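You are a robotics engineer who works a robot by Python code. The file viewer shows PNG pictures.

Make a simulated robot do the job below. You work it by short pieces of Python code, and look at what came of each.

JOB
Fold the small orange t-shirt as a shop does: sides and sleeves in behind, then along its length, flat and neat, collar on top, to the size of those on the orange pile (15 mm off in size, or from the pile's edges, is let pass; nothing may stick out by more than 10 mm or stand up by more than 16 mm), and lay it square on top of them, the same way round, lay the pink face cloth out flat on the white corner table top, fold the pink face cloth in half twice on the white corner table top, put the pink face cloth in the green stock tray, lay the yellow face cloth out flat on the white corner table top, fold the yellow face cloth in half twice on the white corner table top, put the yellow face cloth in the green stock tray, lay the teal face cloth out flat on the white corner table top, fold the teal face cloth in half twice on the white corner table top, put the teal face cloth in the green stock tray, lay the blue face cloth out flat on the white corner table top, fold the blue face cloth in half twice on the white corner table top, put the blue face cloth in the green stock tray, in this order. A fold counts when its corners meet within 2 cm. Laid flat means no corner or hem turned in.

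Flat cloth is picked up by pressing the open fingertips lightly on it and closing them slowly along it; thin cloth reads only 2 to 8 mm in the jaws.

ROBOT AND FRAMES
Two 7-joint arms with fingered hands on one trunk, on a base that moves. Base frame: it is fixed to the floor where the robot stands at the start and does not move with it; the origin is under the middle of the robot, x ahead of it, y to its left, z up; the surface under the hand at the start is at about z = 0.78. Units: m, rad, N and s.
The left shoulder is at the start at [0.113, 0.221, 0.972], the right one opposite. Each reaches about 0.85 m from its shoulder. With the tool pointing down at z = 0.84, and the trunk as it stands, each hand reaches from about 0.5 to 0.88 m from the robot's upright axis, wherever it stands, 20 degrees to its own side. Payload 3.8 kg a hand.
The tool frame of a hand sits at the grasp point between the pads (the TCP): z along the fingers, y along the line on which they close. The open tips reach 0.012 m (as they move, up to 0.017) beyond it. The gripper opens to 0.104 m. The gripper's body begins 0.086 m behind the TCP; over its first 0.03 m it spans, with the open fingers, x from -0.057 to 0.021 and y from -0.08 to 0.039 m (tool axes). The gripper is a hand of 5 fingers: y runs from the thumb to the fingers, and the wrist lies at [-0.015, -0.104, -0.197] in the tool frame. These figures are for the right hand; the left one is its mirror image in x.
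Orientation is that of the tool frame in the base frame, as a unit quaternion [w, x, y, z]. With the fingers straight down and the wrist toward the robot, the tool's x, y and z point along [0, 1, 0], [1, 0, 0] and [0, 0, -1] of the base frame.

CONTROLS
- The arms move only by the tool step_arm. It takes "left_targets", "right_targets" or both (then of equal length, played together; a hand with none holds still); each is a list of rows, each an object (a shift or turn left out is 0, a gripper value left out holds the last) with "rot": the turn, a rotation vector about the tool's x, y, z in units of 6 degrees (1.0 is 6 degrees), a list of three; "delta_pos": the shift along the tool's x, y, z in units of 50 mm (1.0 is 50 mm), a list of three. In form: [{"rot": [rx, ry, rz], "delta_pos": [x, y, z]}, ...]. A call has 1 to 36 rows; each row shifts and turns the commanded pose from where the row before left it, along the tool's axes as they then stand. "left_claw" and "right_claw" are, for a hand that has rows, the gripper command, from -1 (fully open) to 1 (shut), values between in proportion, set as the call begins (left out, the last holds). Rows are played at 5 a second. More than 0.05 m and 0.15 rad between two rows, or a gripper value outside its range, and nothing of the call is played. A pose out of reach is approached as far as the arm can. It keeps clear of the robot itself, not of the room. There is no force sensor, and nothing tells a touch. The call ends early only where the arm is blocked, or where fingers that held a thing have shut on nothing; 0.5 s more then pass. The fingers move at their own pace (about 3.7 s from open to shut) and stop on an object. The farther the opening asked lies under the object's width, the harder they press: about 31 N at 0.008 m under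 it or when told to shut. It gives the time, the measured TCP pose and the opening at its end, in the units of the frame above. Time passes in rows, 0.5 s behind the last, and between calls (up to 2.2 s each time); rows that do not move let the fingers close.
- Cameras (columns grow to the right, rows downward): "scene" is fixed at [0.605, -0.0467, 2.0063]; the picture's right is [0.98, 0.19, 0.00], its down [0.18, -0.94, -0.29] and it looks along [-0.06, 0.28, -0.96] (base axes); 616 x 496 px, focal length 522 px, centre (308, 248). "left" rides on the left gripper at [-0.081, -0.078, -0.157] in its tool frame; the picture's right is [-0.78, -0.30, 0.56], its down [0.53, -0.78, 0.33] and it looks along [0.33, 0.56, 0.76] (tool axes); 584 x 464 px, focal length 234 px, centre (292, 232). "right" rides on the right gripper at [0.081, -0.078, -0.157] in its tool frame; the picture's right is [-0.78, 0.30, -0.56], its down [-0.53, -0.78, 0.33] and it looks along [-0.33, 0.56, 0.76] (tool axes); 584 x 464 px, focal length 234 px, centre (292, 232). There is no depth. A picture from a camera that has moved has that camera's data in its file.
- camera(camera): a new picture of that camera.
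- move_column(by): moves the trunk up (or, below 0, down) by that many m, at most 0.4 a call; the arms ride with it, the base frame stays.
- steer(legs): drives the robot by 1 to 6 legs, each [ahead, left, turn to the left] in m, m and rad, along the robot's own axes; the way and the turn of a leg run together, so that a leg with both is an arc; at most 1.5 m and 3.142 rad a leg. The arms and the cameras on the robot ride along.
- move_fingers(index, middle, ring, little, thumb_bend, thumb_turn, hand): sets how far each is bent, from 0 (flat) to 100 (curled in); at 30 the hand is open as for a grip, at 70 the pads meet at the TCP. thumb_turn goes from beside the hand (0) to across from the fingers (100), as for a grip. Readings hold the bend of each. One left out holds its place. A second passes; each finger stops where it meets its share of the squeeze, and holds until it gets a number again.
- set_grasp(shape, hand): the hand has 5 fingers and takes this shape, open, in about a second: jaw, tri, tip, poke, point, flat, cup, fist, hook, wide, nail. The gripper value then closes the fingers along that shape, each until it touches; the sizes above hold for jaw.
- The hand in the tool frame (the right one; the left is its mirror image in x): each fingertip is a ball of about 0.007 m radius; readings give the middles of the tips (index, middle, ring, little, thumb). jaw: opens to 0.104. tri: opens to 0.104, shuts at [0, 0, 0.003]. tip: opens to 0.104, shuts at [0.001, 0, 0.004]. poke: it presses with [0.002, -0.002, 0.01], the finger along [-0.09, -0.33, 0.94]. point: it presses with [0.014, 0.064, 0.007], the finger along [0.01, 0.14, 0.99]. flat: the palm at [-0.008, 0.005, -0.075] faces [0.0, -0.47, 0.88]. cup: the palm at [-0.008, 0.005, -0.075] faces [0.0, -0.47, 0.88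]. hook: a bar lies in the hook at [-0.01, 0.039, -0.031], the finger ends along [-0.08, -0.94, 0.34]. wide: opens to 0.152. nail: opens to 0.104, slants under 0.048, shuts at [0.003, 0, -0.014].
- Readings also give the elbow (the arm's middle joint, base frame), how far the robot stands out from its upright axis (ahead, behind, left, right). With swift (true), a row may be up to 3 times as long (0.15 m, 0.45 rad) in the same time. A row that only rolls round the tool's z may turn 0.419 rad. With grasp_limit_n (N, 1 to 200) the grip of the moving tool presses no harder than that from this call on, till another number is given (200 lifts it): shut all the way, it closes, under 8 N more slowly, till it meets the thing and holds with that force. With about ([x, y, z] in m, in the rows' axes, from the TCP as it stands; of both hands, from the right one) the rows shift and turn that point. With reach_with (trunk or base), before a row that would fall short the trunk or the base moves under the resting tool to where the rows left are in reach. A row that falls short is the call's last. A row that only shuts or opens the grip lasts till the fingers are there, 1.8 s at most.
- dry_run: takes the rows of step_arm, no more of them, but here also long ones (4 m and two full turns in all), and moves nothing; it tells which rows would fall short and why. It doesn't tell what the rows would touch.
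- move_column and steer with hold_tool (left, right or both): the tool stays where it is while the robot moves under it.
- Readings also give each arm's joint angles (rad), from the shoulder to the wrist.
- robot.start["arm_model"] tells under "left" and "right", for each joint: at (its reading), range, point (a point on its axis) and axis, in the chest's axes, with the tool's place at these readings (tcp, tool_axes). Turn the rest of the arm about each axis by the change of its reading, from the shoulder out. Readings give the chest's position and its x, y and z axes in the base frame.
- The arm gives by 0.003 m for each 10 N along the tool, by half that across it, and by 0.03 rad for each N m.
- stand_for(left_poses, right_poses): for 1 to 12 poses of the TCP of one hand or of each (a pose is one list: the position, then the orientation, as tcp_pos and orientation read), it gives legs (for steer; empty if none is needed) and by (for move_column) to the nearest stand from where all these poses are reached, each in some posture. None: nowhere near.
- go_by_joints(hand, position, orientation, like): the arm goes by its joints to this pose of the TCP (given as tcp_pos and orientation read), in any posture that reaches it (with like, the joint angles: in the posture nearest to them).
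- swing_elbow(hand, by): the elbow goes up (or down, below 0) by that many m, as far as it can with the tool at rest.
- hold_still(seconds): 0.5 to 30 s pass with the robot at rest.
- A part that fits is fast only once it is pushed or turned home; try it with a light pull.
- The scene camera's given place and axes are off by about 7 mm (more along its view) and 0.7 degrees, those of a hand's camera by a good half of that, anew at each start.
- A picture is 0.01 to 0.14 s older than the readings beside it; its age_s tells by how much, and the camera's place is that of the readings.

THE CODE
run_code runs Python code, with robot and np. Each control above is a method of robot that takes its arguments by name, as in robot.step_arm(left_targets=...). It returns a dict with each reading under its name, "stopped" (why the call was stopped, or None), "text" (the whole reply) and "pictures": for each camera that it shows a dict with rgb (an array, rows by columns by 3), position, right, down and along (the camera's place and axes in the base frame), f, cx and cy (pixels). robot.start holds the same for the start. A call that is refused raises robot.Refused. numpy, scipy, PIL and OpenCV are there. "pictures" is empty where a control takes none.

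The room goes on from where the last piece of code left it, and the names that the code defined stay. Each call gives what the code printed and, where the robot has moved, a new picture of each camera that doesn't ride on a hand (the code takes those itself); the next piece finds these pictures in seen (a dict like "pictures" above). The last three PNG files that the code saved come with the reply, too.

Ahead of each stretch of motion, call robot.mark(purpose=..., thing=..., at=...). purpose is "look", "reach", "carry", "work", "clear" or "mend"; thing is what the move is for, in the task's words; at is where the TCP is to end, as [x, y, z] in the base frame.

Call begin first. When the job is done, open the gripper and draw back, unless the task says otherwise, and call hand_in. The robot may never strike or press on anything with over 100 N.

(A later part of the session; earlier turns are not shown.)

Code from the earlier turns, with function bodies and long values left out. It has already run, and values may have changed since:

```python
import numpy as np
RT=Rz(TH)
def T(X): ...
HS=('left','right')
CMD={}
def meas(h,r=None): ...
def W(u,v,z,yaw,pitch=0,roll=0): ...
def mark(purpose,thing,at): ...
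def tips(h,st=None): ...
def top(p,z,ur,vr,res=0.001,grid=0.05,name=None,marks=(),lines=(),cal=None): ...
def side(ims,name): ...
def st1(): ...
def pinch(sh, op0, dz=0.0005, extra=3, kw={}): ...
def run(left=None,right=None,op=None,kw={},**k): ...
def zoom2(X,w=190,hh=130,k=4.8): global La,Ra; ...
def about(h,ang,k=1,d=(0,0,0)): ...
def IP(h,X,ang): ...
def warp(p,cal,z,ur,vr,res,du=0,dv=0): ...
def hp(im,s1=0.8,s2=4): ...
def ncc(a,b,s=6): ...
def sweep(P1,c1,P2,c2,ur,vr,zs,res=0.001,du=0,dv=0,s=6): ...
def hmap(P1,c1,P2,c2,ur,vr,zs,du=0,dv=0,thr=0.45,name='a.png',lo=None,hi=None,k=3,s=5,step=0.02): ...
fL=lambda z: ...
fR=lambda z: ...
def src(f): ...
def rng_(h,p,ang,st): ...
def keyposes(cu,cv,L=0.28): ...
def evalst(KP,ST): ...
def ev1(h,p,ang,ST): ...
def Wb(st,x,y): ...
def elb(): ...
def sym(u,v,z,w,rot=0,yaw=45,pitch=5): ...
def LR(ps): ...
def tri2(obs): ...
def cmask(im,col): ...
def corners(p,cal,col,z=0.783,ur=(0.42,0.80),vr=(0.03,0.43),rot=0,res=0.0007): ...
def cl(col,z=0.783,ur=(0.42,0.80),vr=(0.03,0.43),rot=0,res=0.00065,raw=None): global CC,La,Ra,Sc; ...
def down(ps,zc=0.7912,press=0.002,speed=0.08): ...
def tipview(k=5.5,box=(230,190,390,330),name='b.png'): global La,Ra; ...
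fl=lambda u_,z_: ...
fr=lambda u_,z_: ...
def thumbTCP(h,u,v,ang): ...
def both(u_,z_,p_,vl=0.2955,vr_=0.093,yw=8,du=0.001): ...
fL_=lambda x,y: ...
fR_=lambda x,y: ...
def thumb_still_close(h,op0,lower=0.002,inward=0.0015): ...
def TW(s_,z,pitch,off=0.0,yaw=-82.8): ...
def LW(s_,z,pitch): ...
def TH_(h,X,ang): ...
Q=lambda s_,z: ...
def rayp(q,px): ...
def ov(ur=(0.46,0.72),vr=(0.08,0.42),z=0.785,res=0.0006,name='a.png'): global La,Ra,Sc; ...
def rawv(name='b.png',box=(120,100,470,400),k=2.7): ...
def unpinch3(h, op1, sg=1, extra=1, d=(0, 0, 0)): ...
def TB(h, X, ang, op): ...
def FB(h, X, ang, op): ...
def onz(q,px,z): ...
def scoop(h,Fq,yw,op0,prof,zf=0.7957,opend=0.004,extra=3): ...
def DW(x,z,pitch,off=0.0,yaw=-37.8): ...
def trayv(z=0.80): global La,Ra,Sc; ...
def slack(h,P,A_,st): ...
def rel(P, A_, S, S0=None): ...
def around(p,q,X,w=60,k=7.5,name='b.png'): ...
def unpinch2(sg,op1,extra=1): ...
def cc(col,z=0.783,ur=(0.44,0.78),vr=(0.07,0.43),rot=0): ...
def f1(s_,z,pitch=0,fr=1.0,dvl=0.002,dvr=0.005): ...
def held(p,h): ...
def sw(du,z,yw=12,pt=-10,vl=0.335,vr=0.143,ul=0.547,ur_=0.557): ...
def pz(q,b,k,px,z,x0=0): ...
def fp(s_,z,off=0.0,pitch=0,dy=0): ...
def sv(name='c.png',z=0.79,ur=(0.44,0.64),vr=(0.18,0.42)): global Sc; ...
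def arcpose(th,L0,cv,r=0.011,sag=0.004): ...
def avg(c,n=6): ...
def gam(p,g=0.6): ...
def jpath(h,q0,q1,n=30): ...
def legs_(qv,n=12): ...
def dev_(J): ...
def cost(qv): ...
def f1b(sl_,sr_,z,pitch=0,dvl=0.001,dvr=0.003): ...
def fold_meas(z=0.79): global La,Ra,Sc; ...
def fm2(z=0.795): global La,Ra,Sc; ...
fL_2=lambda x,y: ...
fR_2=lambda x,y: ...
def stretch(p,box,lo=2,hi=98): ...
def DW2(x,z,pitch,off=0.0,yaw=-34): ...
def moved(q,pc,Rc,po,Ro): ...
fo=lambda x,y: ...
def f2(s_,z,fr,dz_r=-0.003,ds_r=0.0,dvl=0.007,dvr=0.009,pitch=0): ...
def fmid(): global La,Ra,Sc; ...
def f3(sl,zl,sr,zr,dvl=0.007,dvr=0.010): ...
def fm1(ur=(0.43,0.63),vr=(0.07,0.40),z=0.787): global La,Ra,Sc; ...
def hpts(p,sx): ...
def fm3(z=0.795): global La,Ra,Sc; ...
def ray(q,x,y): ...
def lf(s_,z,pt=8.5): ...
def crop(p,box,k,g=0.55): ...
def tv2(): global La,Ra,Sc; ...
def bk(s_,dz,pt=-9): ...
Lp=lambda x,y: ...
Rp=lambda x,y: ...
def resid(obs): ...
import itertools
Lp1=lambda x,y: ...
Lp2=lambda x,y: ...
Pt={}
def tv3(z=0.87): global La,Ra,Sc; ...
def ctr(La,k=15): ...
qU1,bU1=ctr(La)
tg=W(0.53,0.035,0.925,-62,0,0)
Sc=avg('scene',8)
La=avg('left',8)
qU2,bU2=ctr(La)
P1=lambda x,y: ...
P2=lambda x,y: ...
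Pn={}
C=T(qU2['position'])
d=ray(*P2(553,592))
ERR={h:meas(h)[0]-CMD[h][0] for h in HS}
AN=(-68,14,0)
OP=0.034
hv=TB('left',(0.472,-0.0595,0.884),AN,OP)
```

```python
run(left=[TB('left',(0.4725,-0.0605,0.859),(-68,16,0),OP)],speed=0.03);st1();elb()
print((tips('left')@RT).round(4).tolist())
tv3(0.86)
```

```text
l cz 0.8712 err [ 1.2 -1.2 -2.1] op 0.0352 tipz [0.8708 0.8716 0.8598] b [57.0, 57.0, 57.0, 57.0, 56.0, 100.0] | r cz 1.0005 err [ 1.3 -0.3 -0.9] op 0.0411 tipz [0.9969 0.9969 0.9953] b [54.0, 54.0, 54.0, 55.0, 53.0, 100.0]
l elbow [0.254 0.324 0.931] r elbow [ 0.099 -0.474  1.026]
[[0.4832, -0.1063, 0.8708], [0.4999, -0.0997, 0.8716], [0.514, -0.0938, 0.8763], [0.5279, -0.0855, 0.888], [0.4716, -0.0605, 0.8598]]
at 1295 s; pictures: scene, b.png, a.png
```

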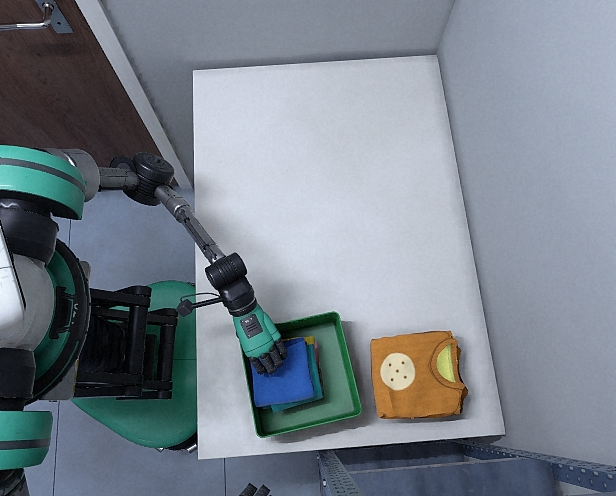

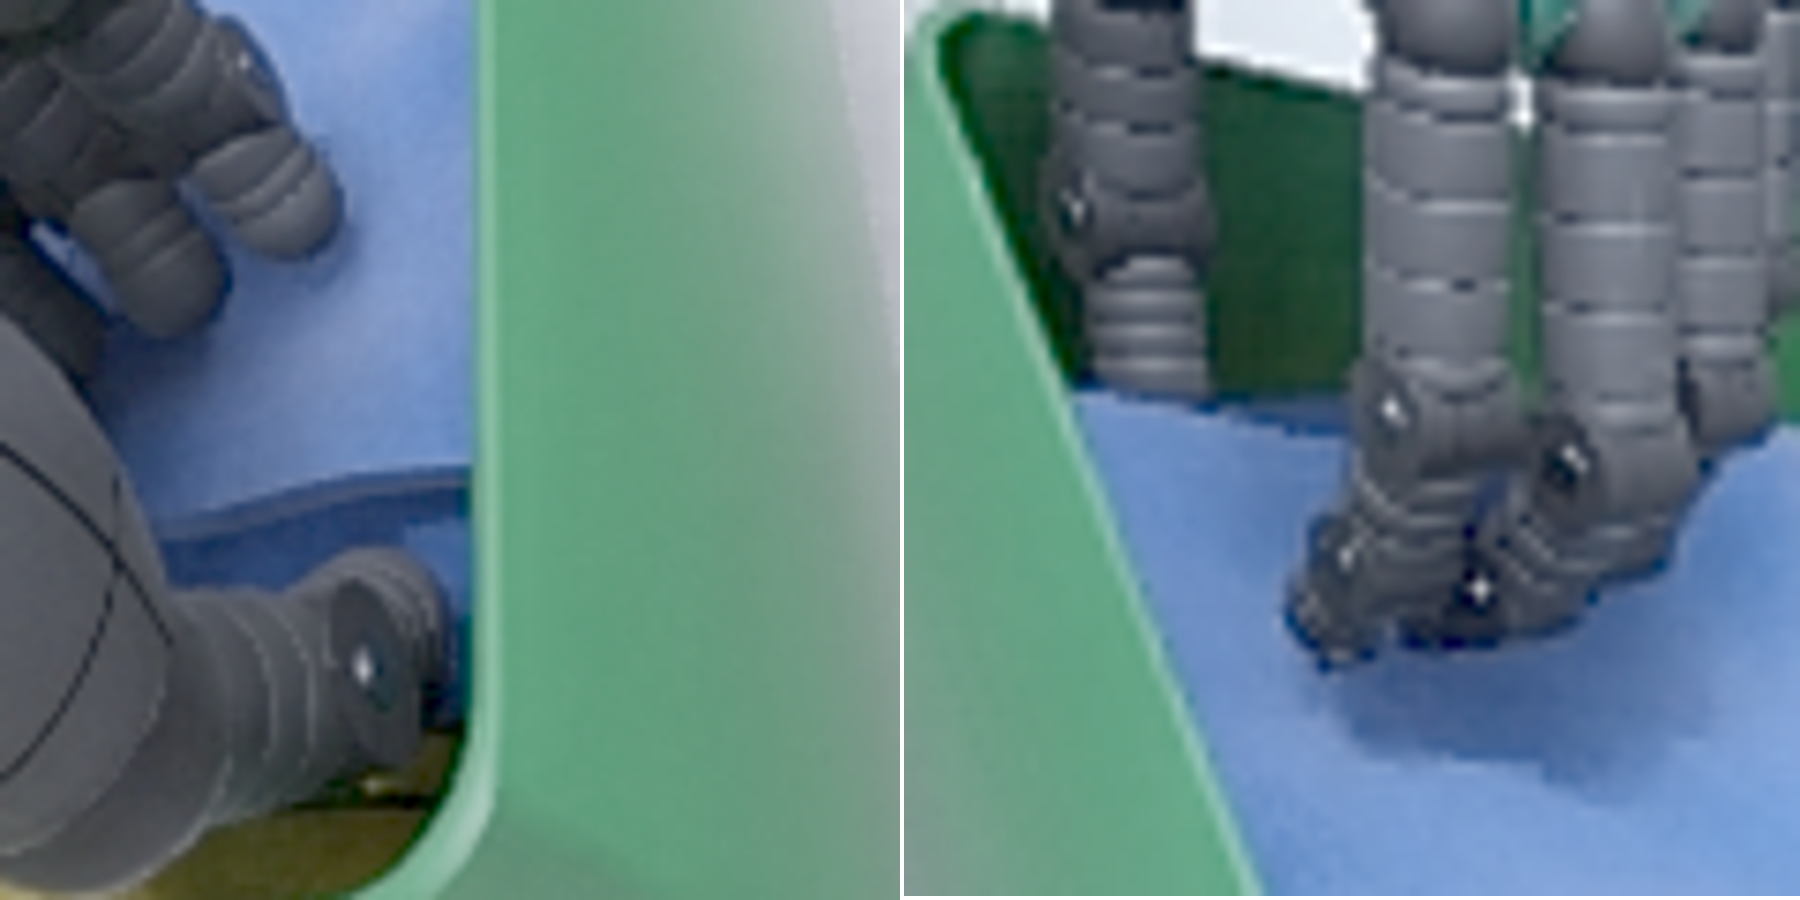

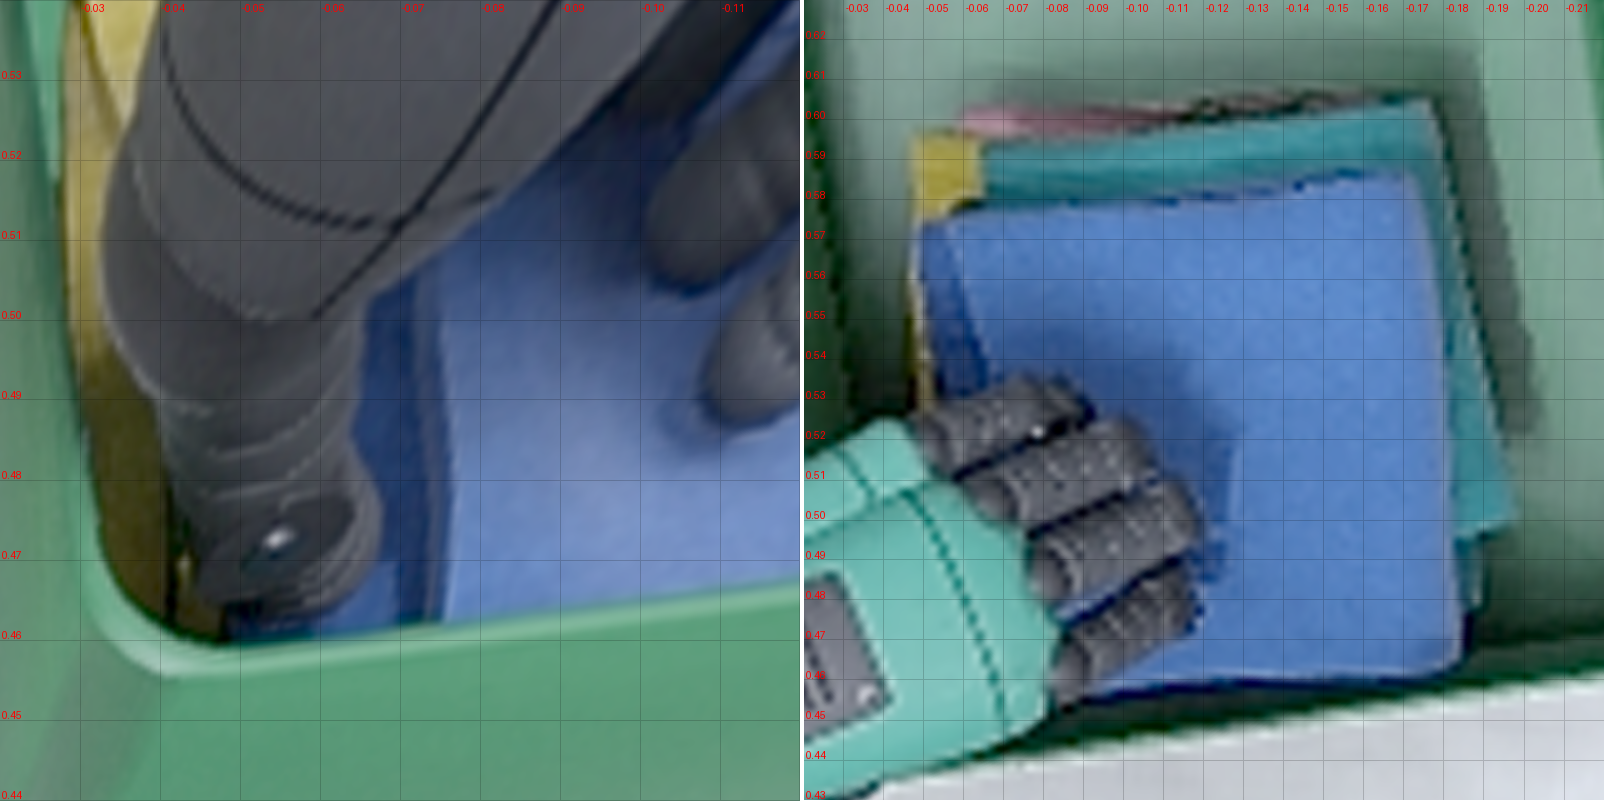

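```python
p_,Rm=CMD['left'];Fc=T(p_+ERR['left']+Rm@np.array([0.0025,OP/2+0.0075,0.0045]));print(Fc)
PROF6=[(0.049,16),(0.0434,21),(0.038,24),(0.032,24),(0.027,18),(0.021,10),(0.015,5)]
r=scoop('left',Fc[:2],-68,OP,PROF6,zf=float(Fc[2]));print(r.get('stopped'));st1()
print((tips('left')@RT).round(4).tolist(),T(CMD['left'][0]))
tv3(0.862)
```

```text
[ 0.49246261 -0.10323553  0.87250623]
None
l cz 0.8767 err [ 0.9 -1.5 -1.5] op 0.0 tipz [0.8725 0.8702 0.87  ] b [70.0, 71.0, 71.0, 72.0, 70.0, 100.0] | r cz 1.0005 err [ 1.2 -0.5 -0.9] op 0.0411 tipz [0.9969 0.9969 0.9953] b [54.0, 54.0, 54.0, 55.0, 53.0, 100.0]
[[0.4807, -0.1012, 0.8725], [0.4966, -0.0937, 0.8702], [0.5111, -0.0856, 0.8744], [0.5254, -0.0799, 0.8882], [0.4813, -0.0852, 0.87]] [ 0.48454759 -0.09386327  0.87668187]
at 1297 s; pictures: scene, b.png, a.png
```

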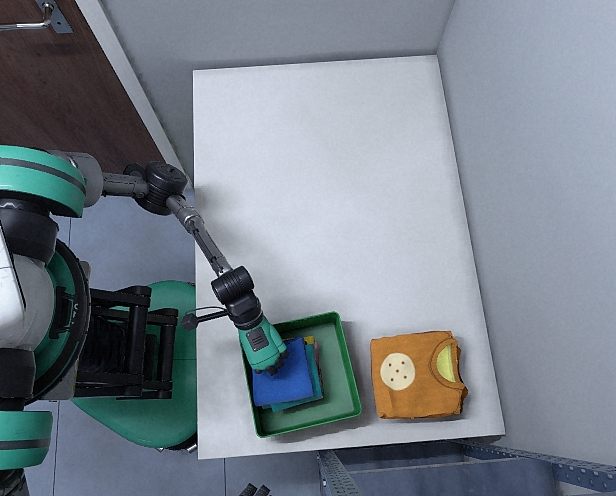

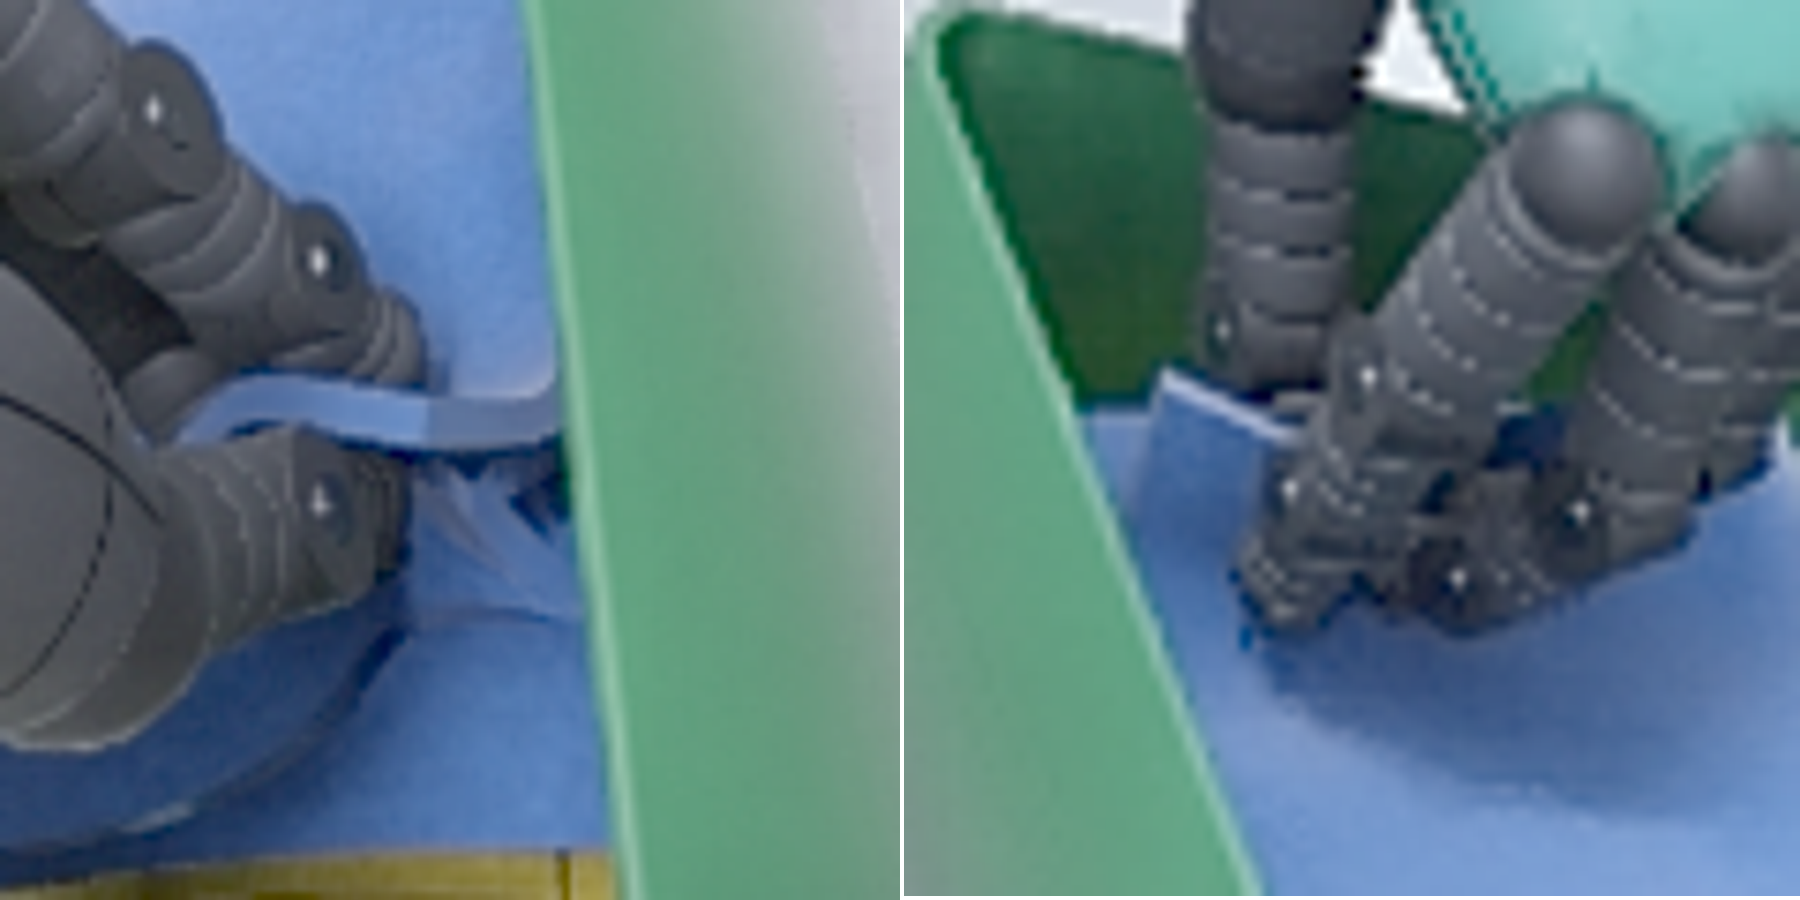

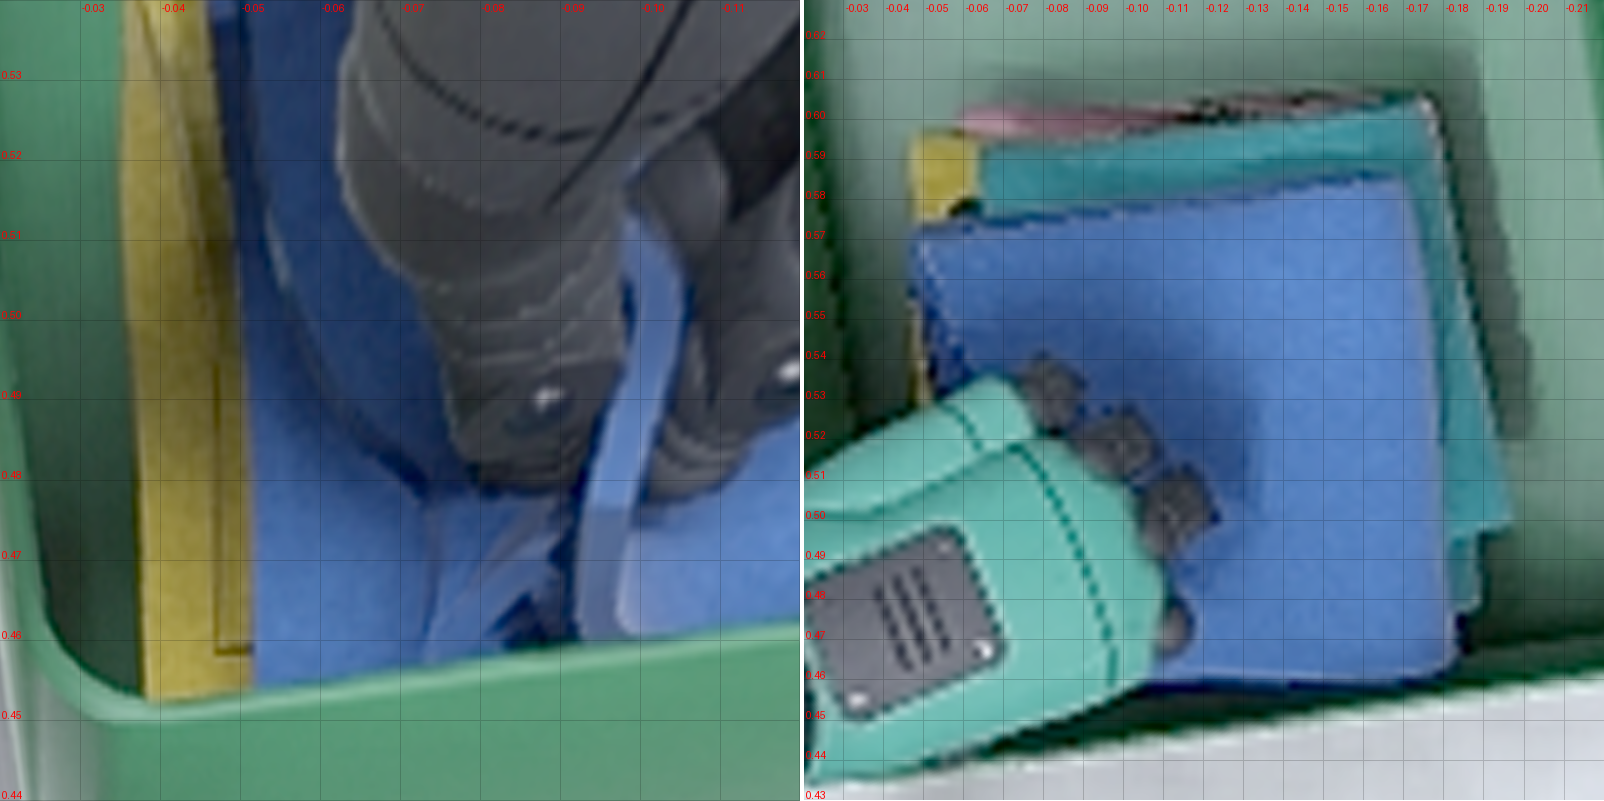

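```python
Q0=T(CMD['left'][0])
run(left=[W(Q0[0]+0.001,Q0[1]-0.001,Q0[2]+0.009,-68,5,0)],speed=0.025);st1()
tv3(0.862)
```

```text
l cz 0.8857 err [ 0.9 -1.9 -1.9] op 0.0 tipz [0.8804 0.8787 0.878 ] b [70.0, 71.0, 72.0, 72.0, 70.0, 100.0] | r cz 1.0005 err [ 1.3 -0.6 -1. ] op 0.0411 tipz [0.9968 0.9968 0.9952] b [54.0, 54.0, 54.0, 55.0, 53.0, 100.0]
at 1298 s; pictures: scene, b.png, a.png
```

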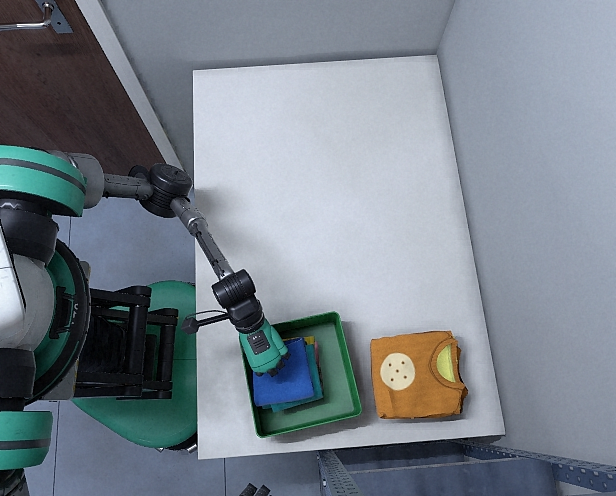

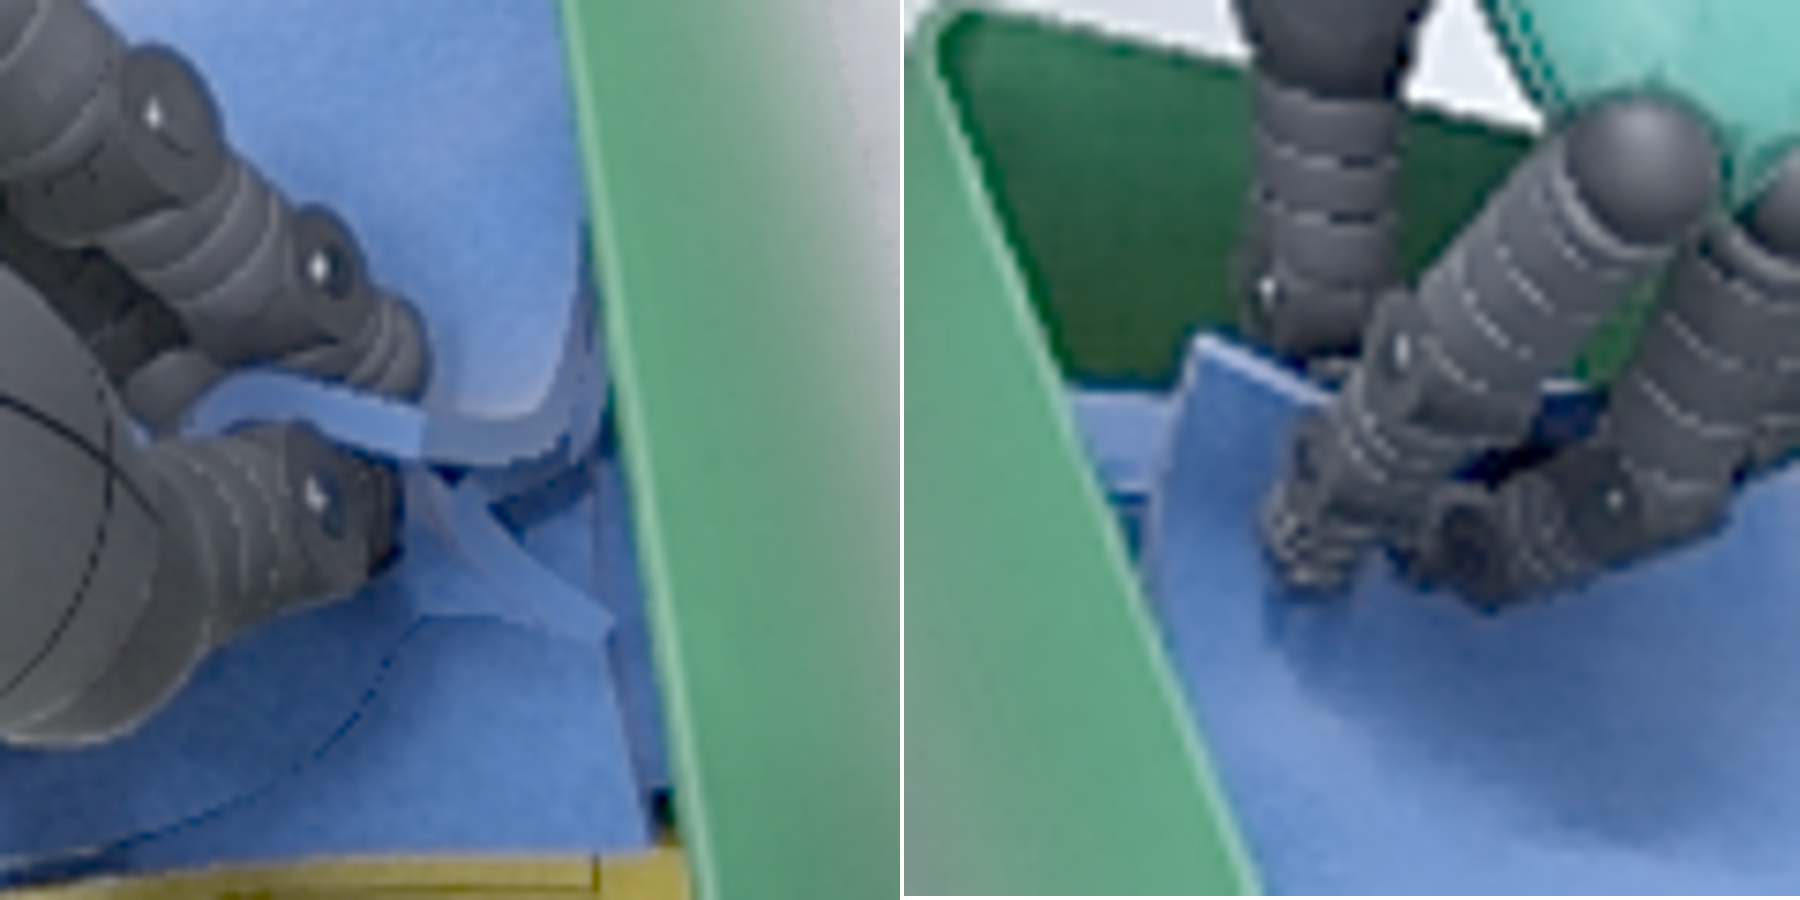

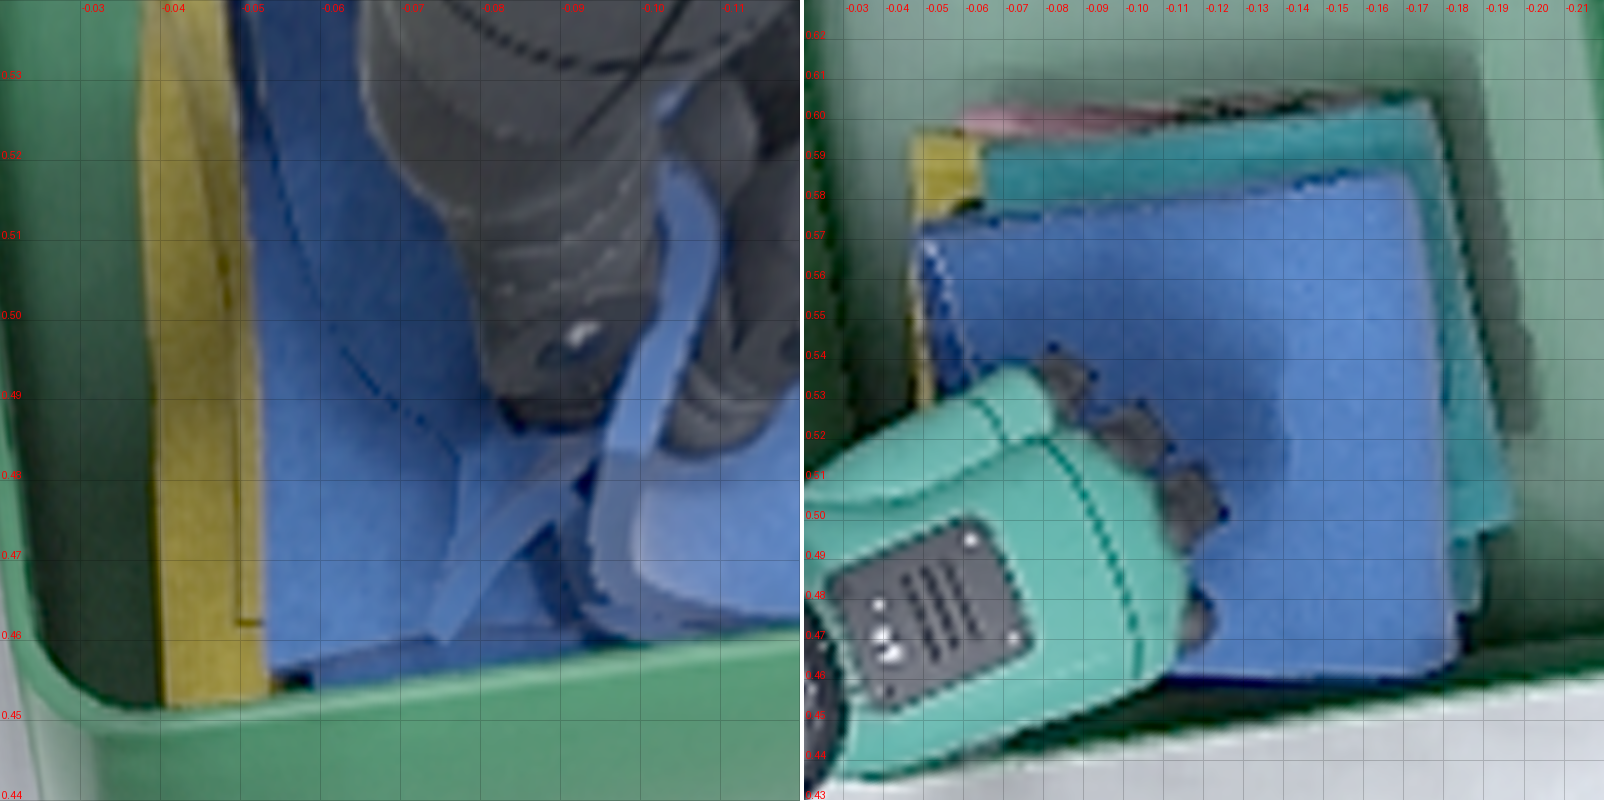

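```python
unpinch3('left',0.018);st1();print((tips('left')@RT).round(4).tolist())
tv3(0.862)
```

```text
l cz 0.8850 err [ 1.1 -1.3 -1.5] op 0.0168 tipz [0.8816 0.8812 0.8787] b [63.0, 63.0, 63.0, 64.0, 64.0, 100.0] | r cz 1.0005 err [ 1.2 -0.4 -0.9] op 0.0411 tipz [0.9969 0.9969 0.9953] b [54.0, 54.0, 54.0, 55.0, 53.0, 100.0]
[[0.4848, -0.1078, 0.8816], [0.5004, -0.1005, 0.8812], [0.5153, -0.0936, 0.8838], [0.5299, -0.0879, 0.8968], [0.478, -0.0749, 0.8787]]
at 1299 s; pictures: scene, b.png, a.png
```

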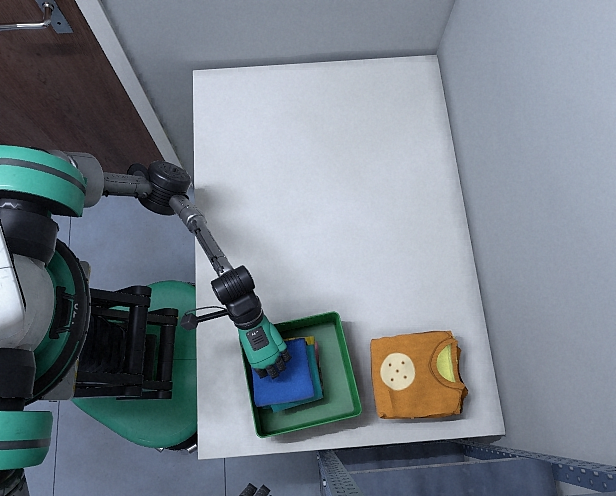

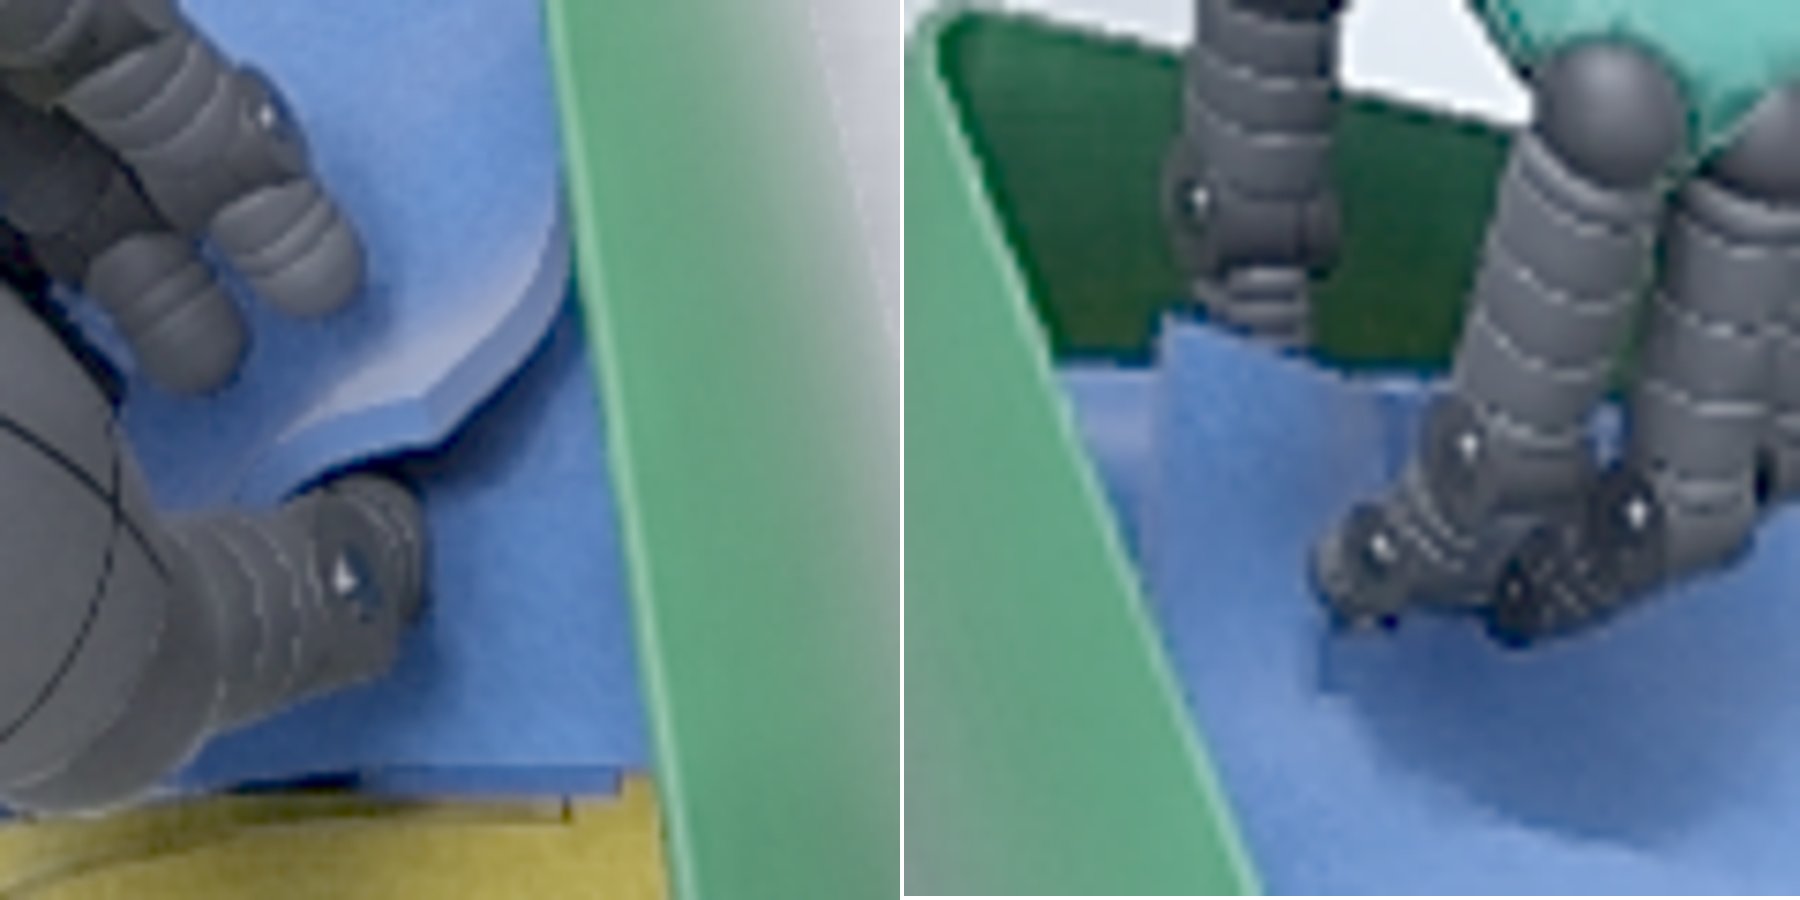

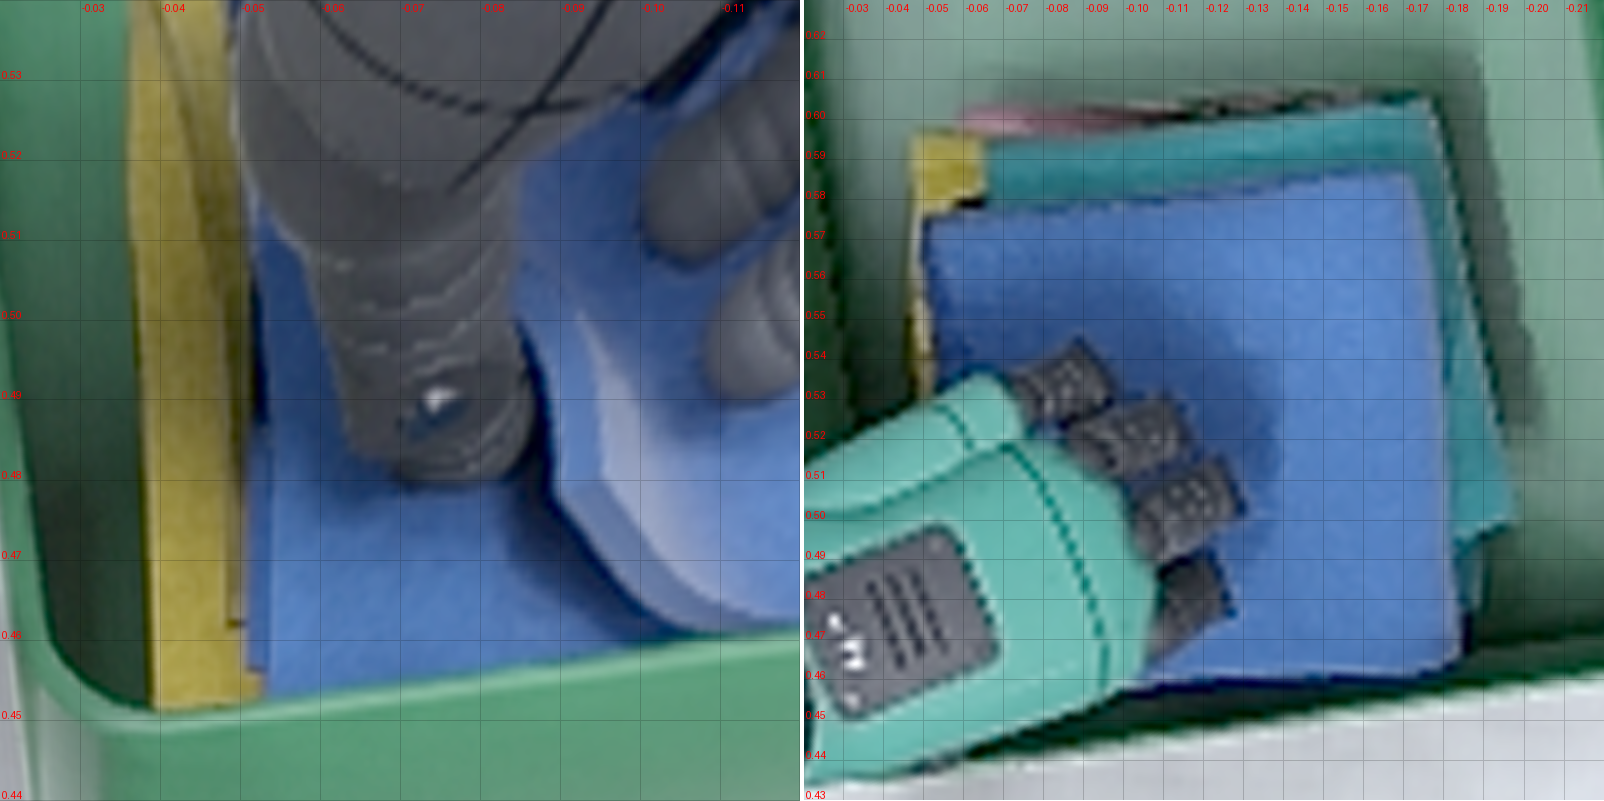

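```python
Sc0=avg('scene',8)
pinch({'left':0},0.018,dz=-0.003);st1();print((tips('left')@RT).round(4).tolist())
Q0=T(CMD['left'][0]);print(Q0)
La=avg('left',3);Ra=avg('right',3);side([crop(La,(255,215,375,335),7.5,0.5),crop(Ra,(175,85,255,165),11.2,0.5)],'c.png')
run(left=[W(Q0[0]+0.002,Q0[1]+0.008,Q0[2]+0.001,-68,5,0)],speed=0.02);st1()
tv3(0.862)
```

```text
l cz 0.8820 err [ 1.5 -1.5 -1.6] op 0.0 tipz [0.8768 0.875  0.8758] b [69.0, 71.0, 72.0, 72.0, 70.0, 100.0] | r cz 1.0005 err [ 1.2 -0.4 -0.9] op 0.0411 tipz [0.9969 0.9969 0.9953] b [54.0, 54.0, 54.0, 55.0, 53.0, 100.0]
[[0.4793, -0.0957, 0.8768], [0.4951, -0.0882, 0.875], [0.5106, -0.0793, 0.8796], [0.5242, -0.0744, 0.8927], [0.4806, -0.0818, 0.8758]]
[ 0.48274873 -0.08793585  0.8820282 ]
l cz 0.8830 err [ 1.4 -1.5 -1.1] op 0.0 tipz [0.8785 0.8773 0.8773] b [69.0, 71.0, 72.0, 72.0, 70.0, 100.0] | r cz 1.0005 err [ 1.3 -0.5 -0.9] op 0.0411 tipz [0.9969 0.9969 0.9953] b [54.0, 54.0, 54.0, 55.0, 53.0, 100.0]
at 1302 s; pictures: scene, c.png, b.png, a.png
```

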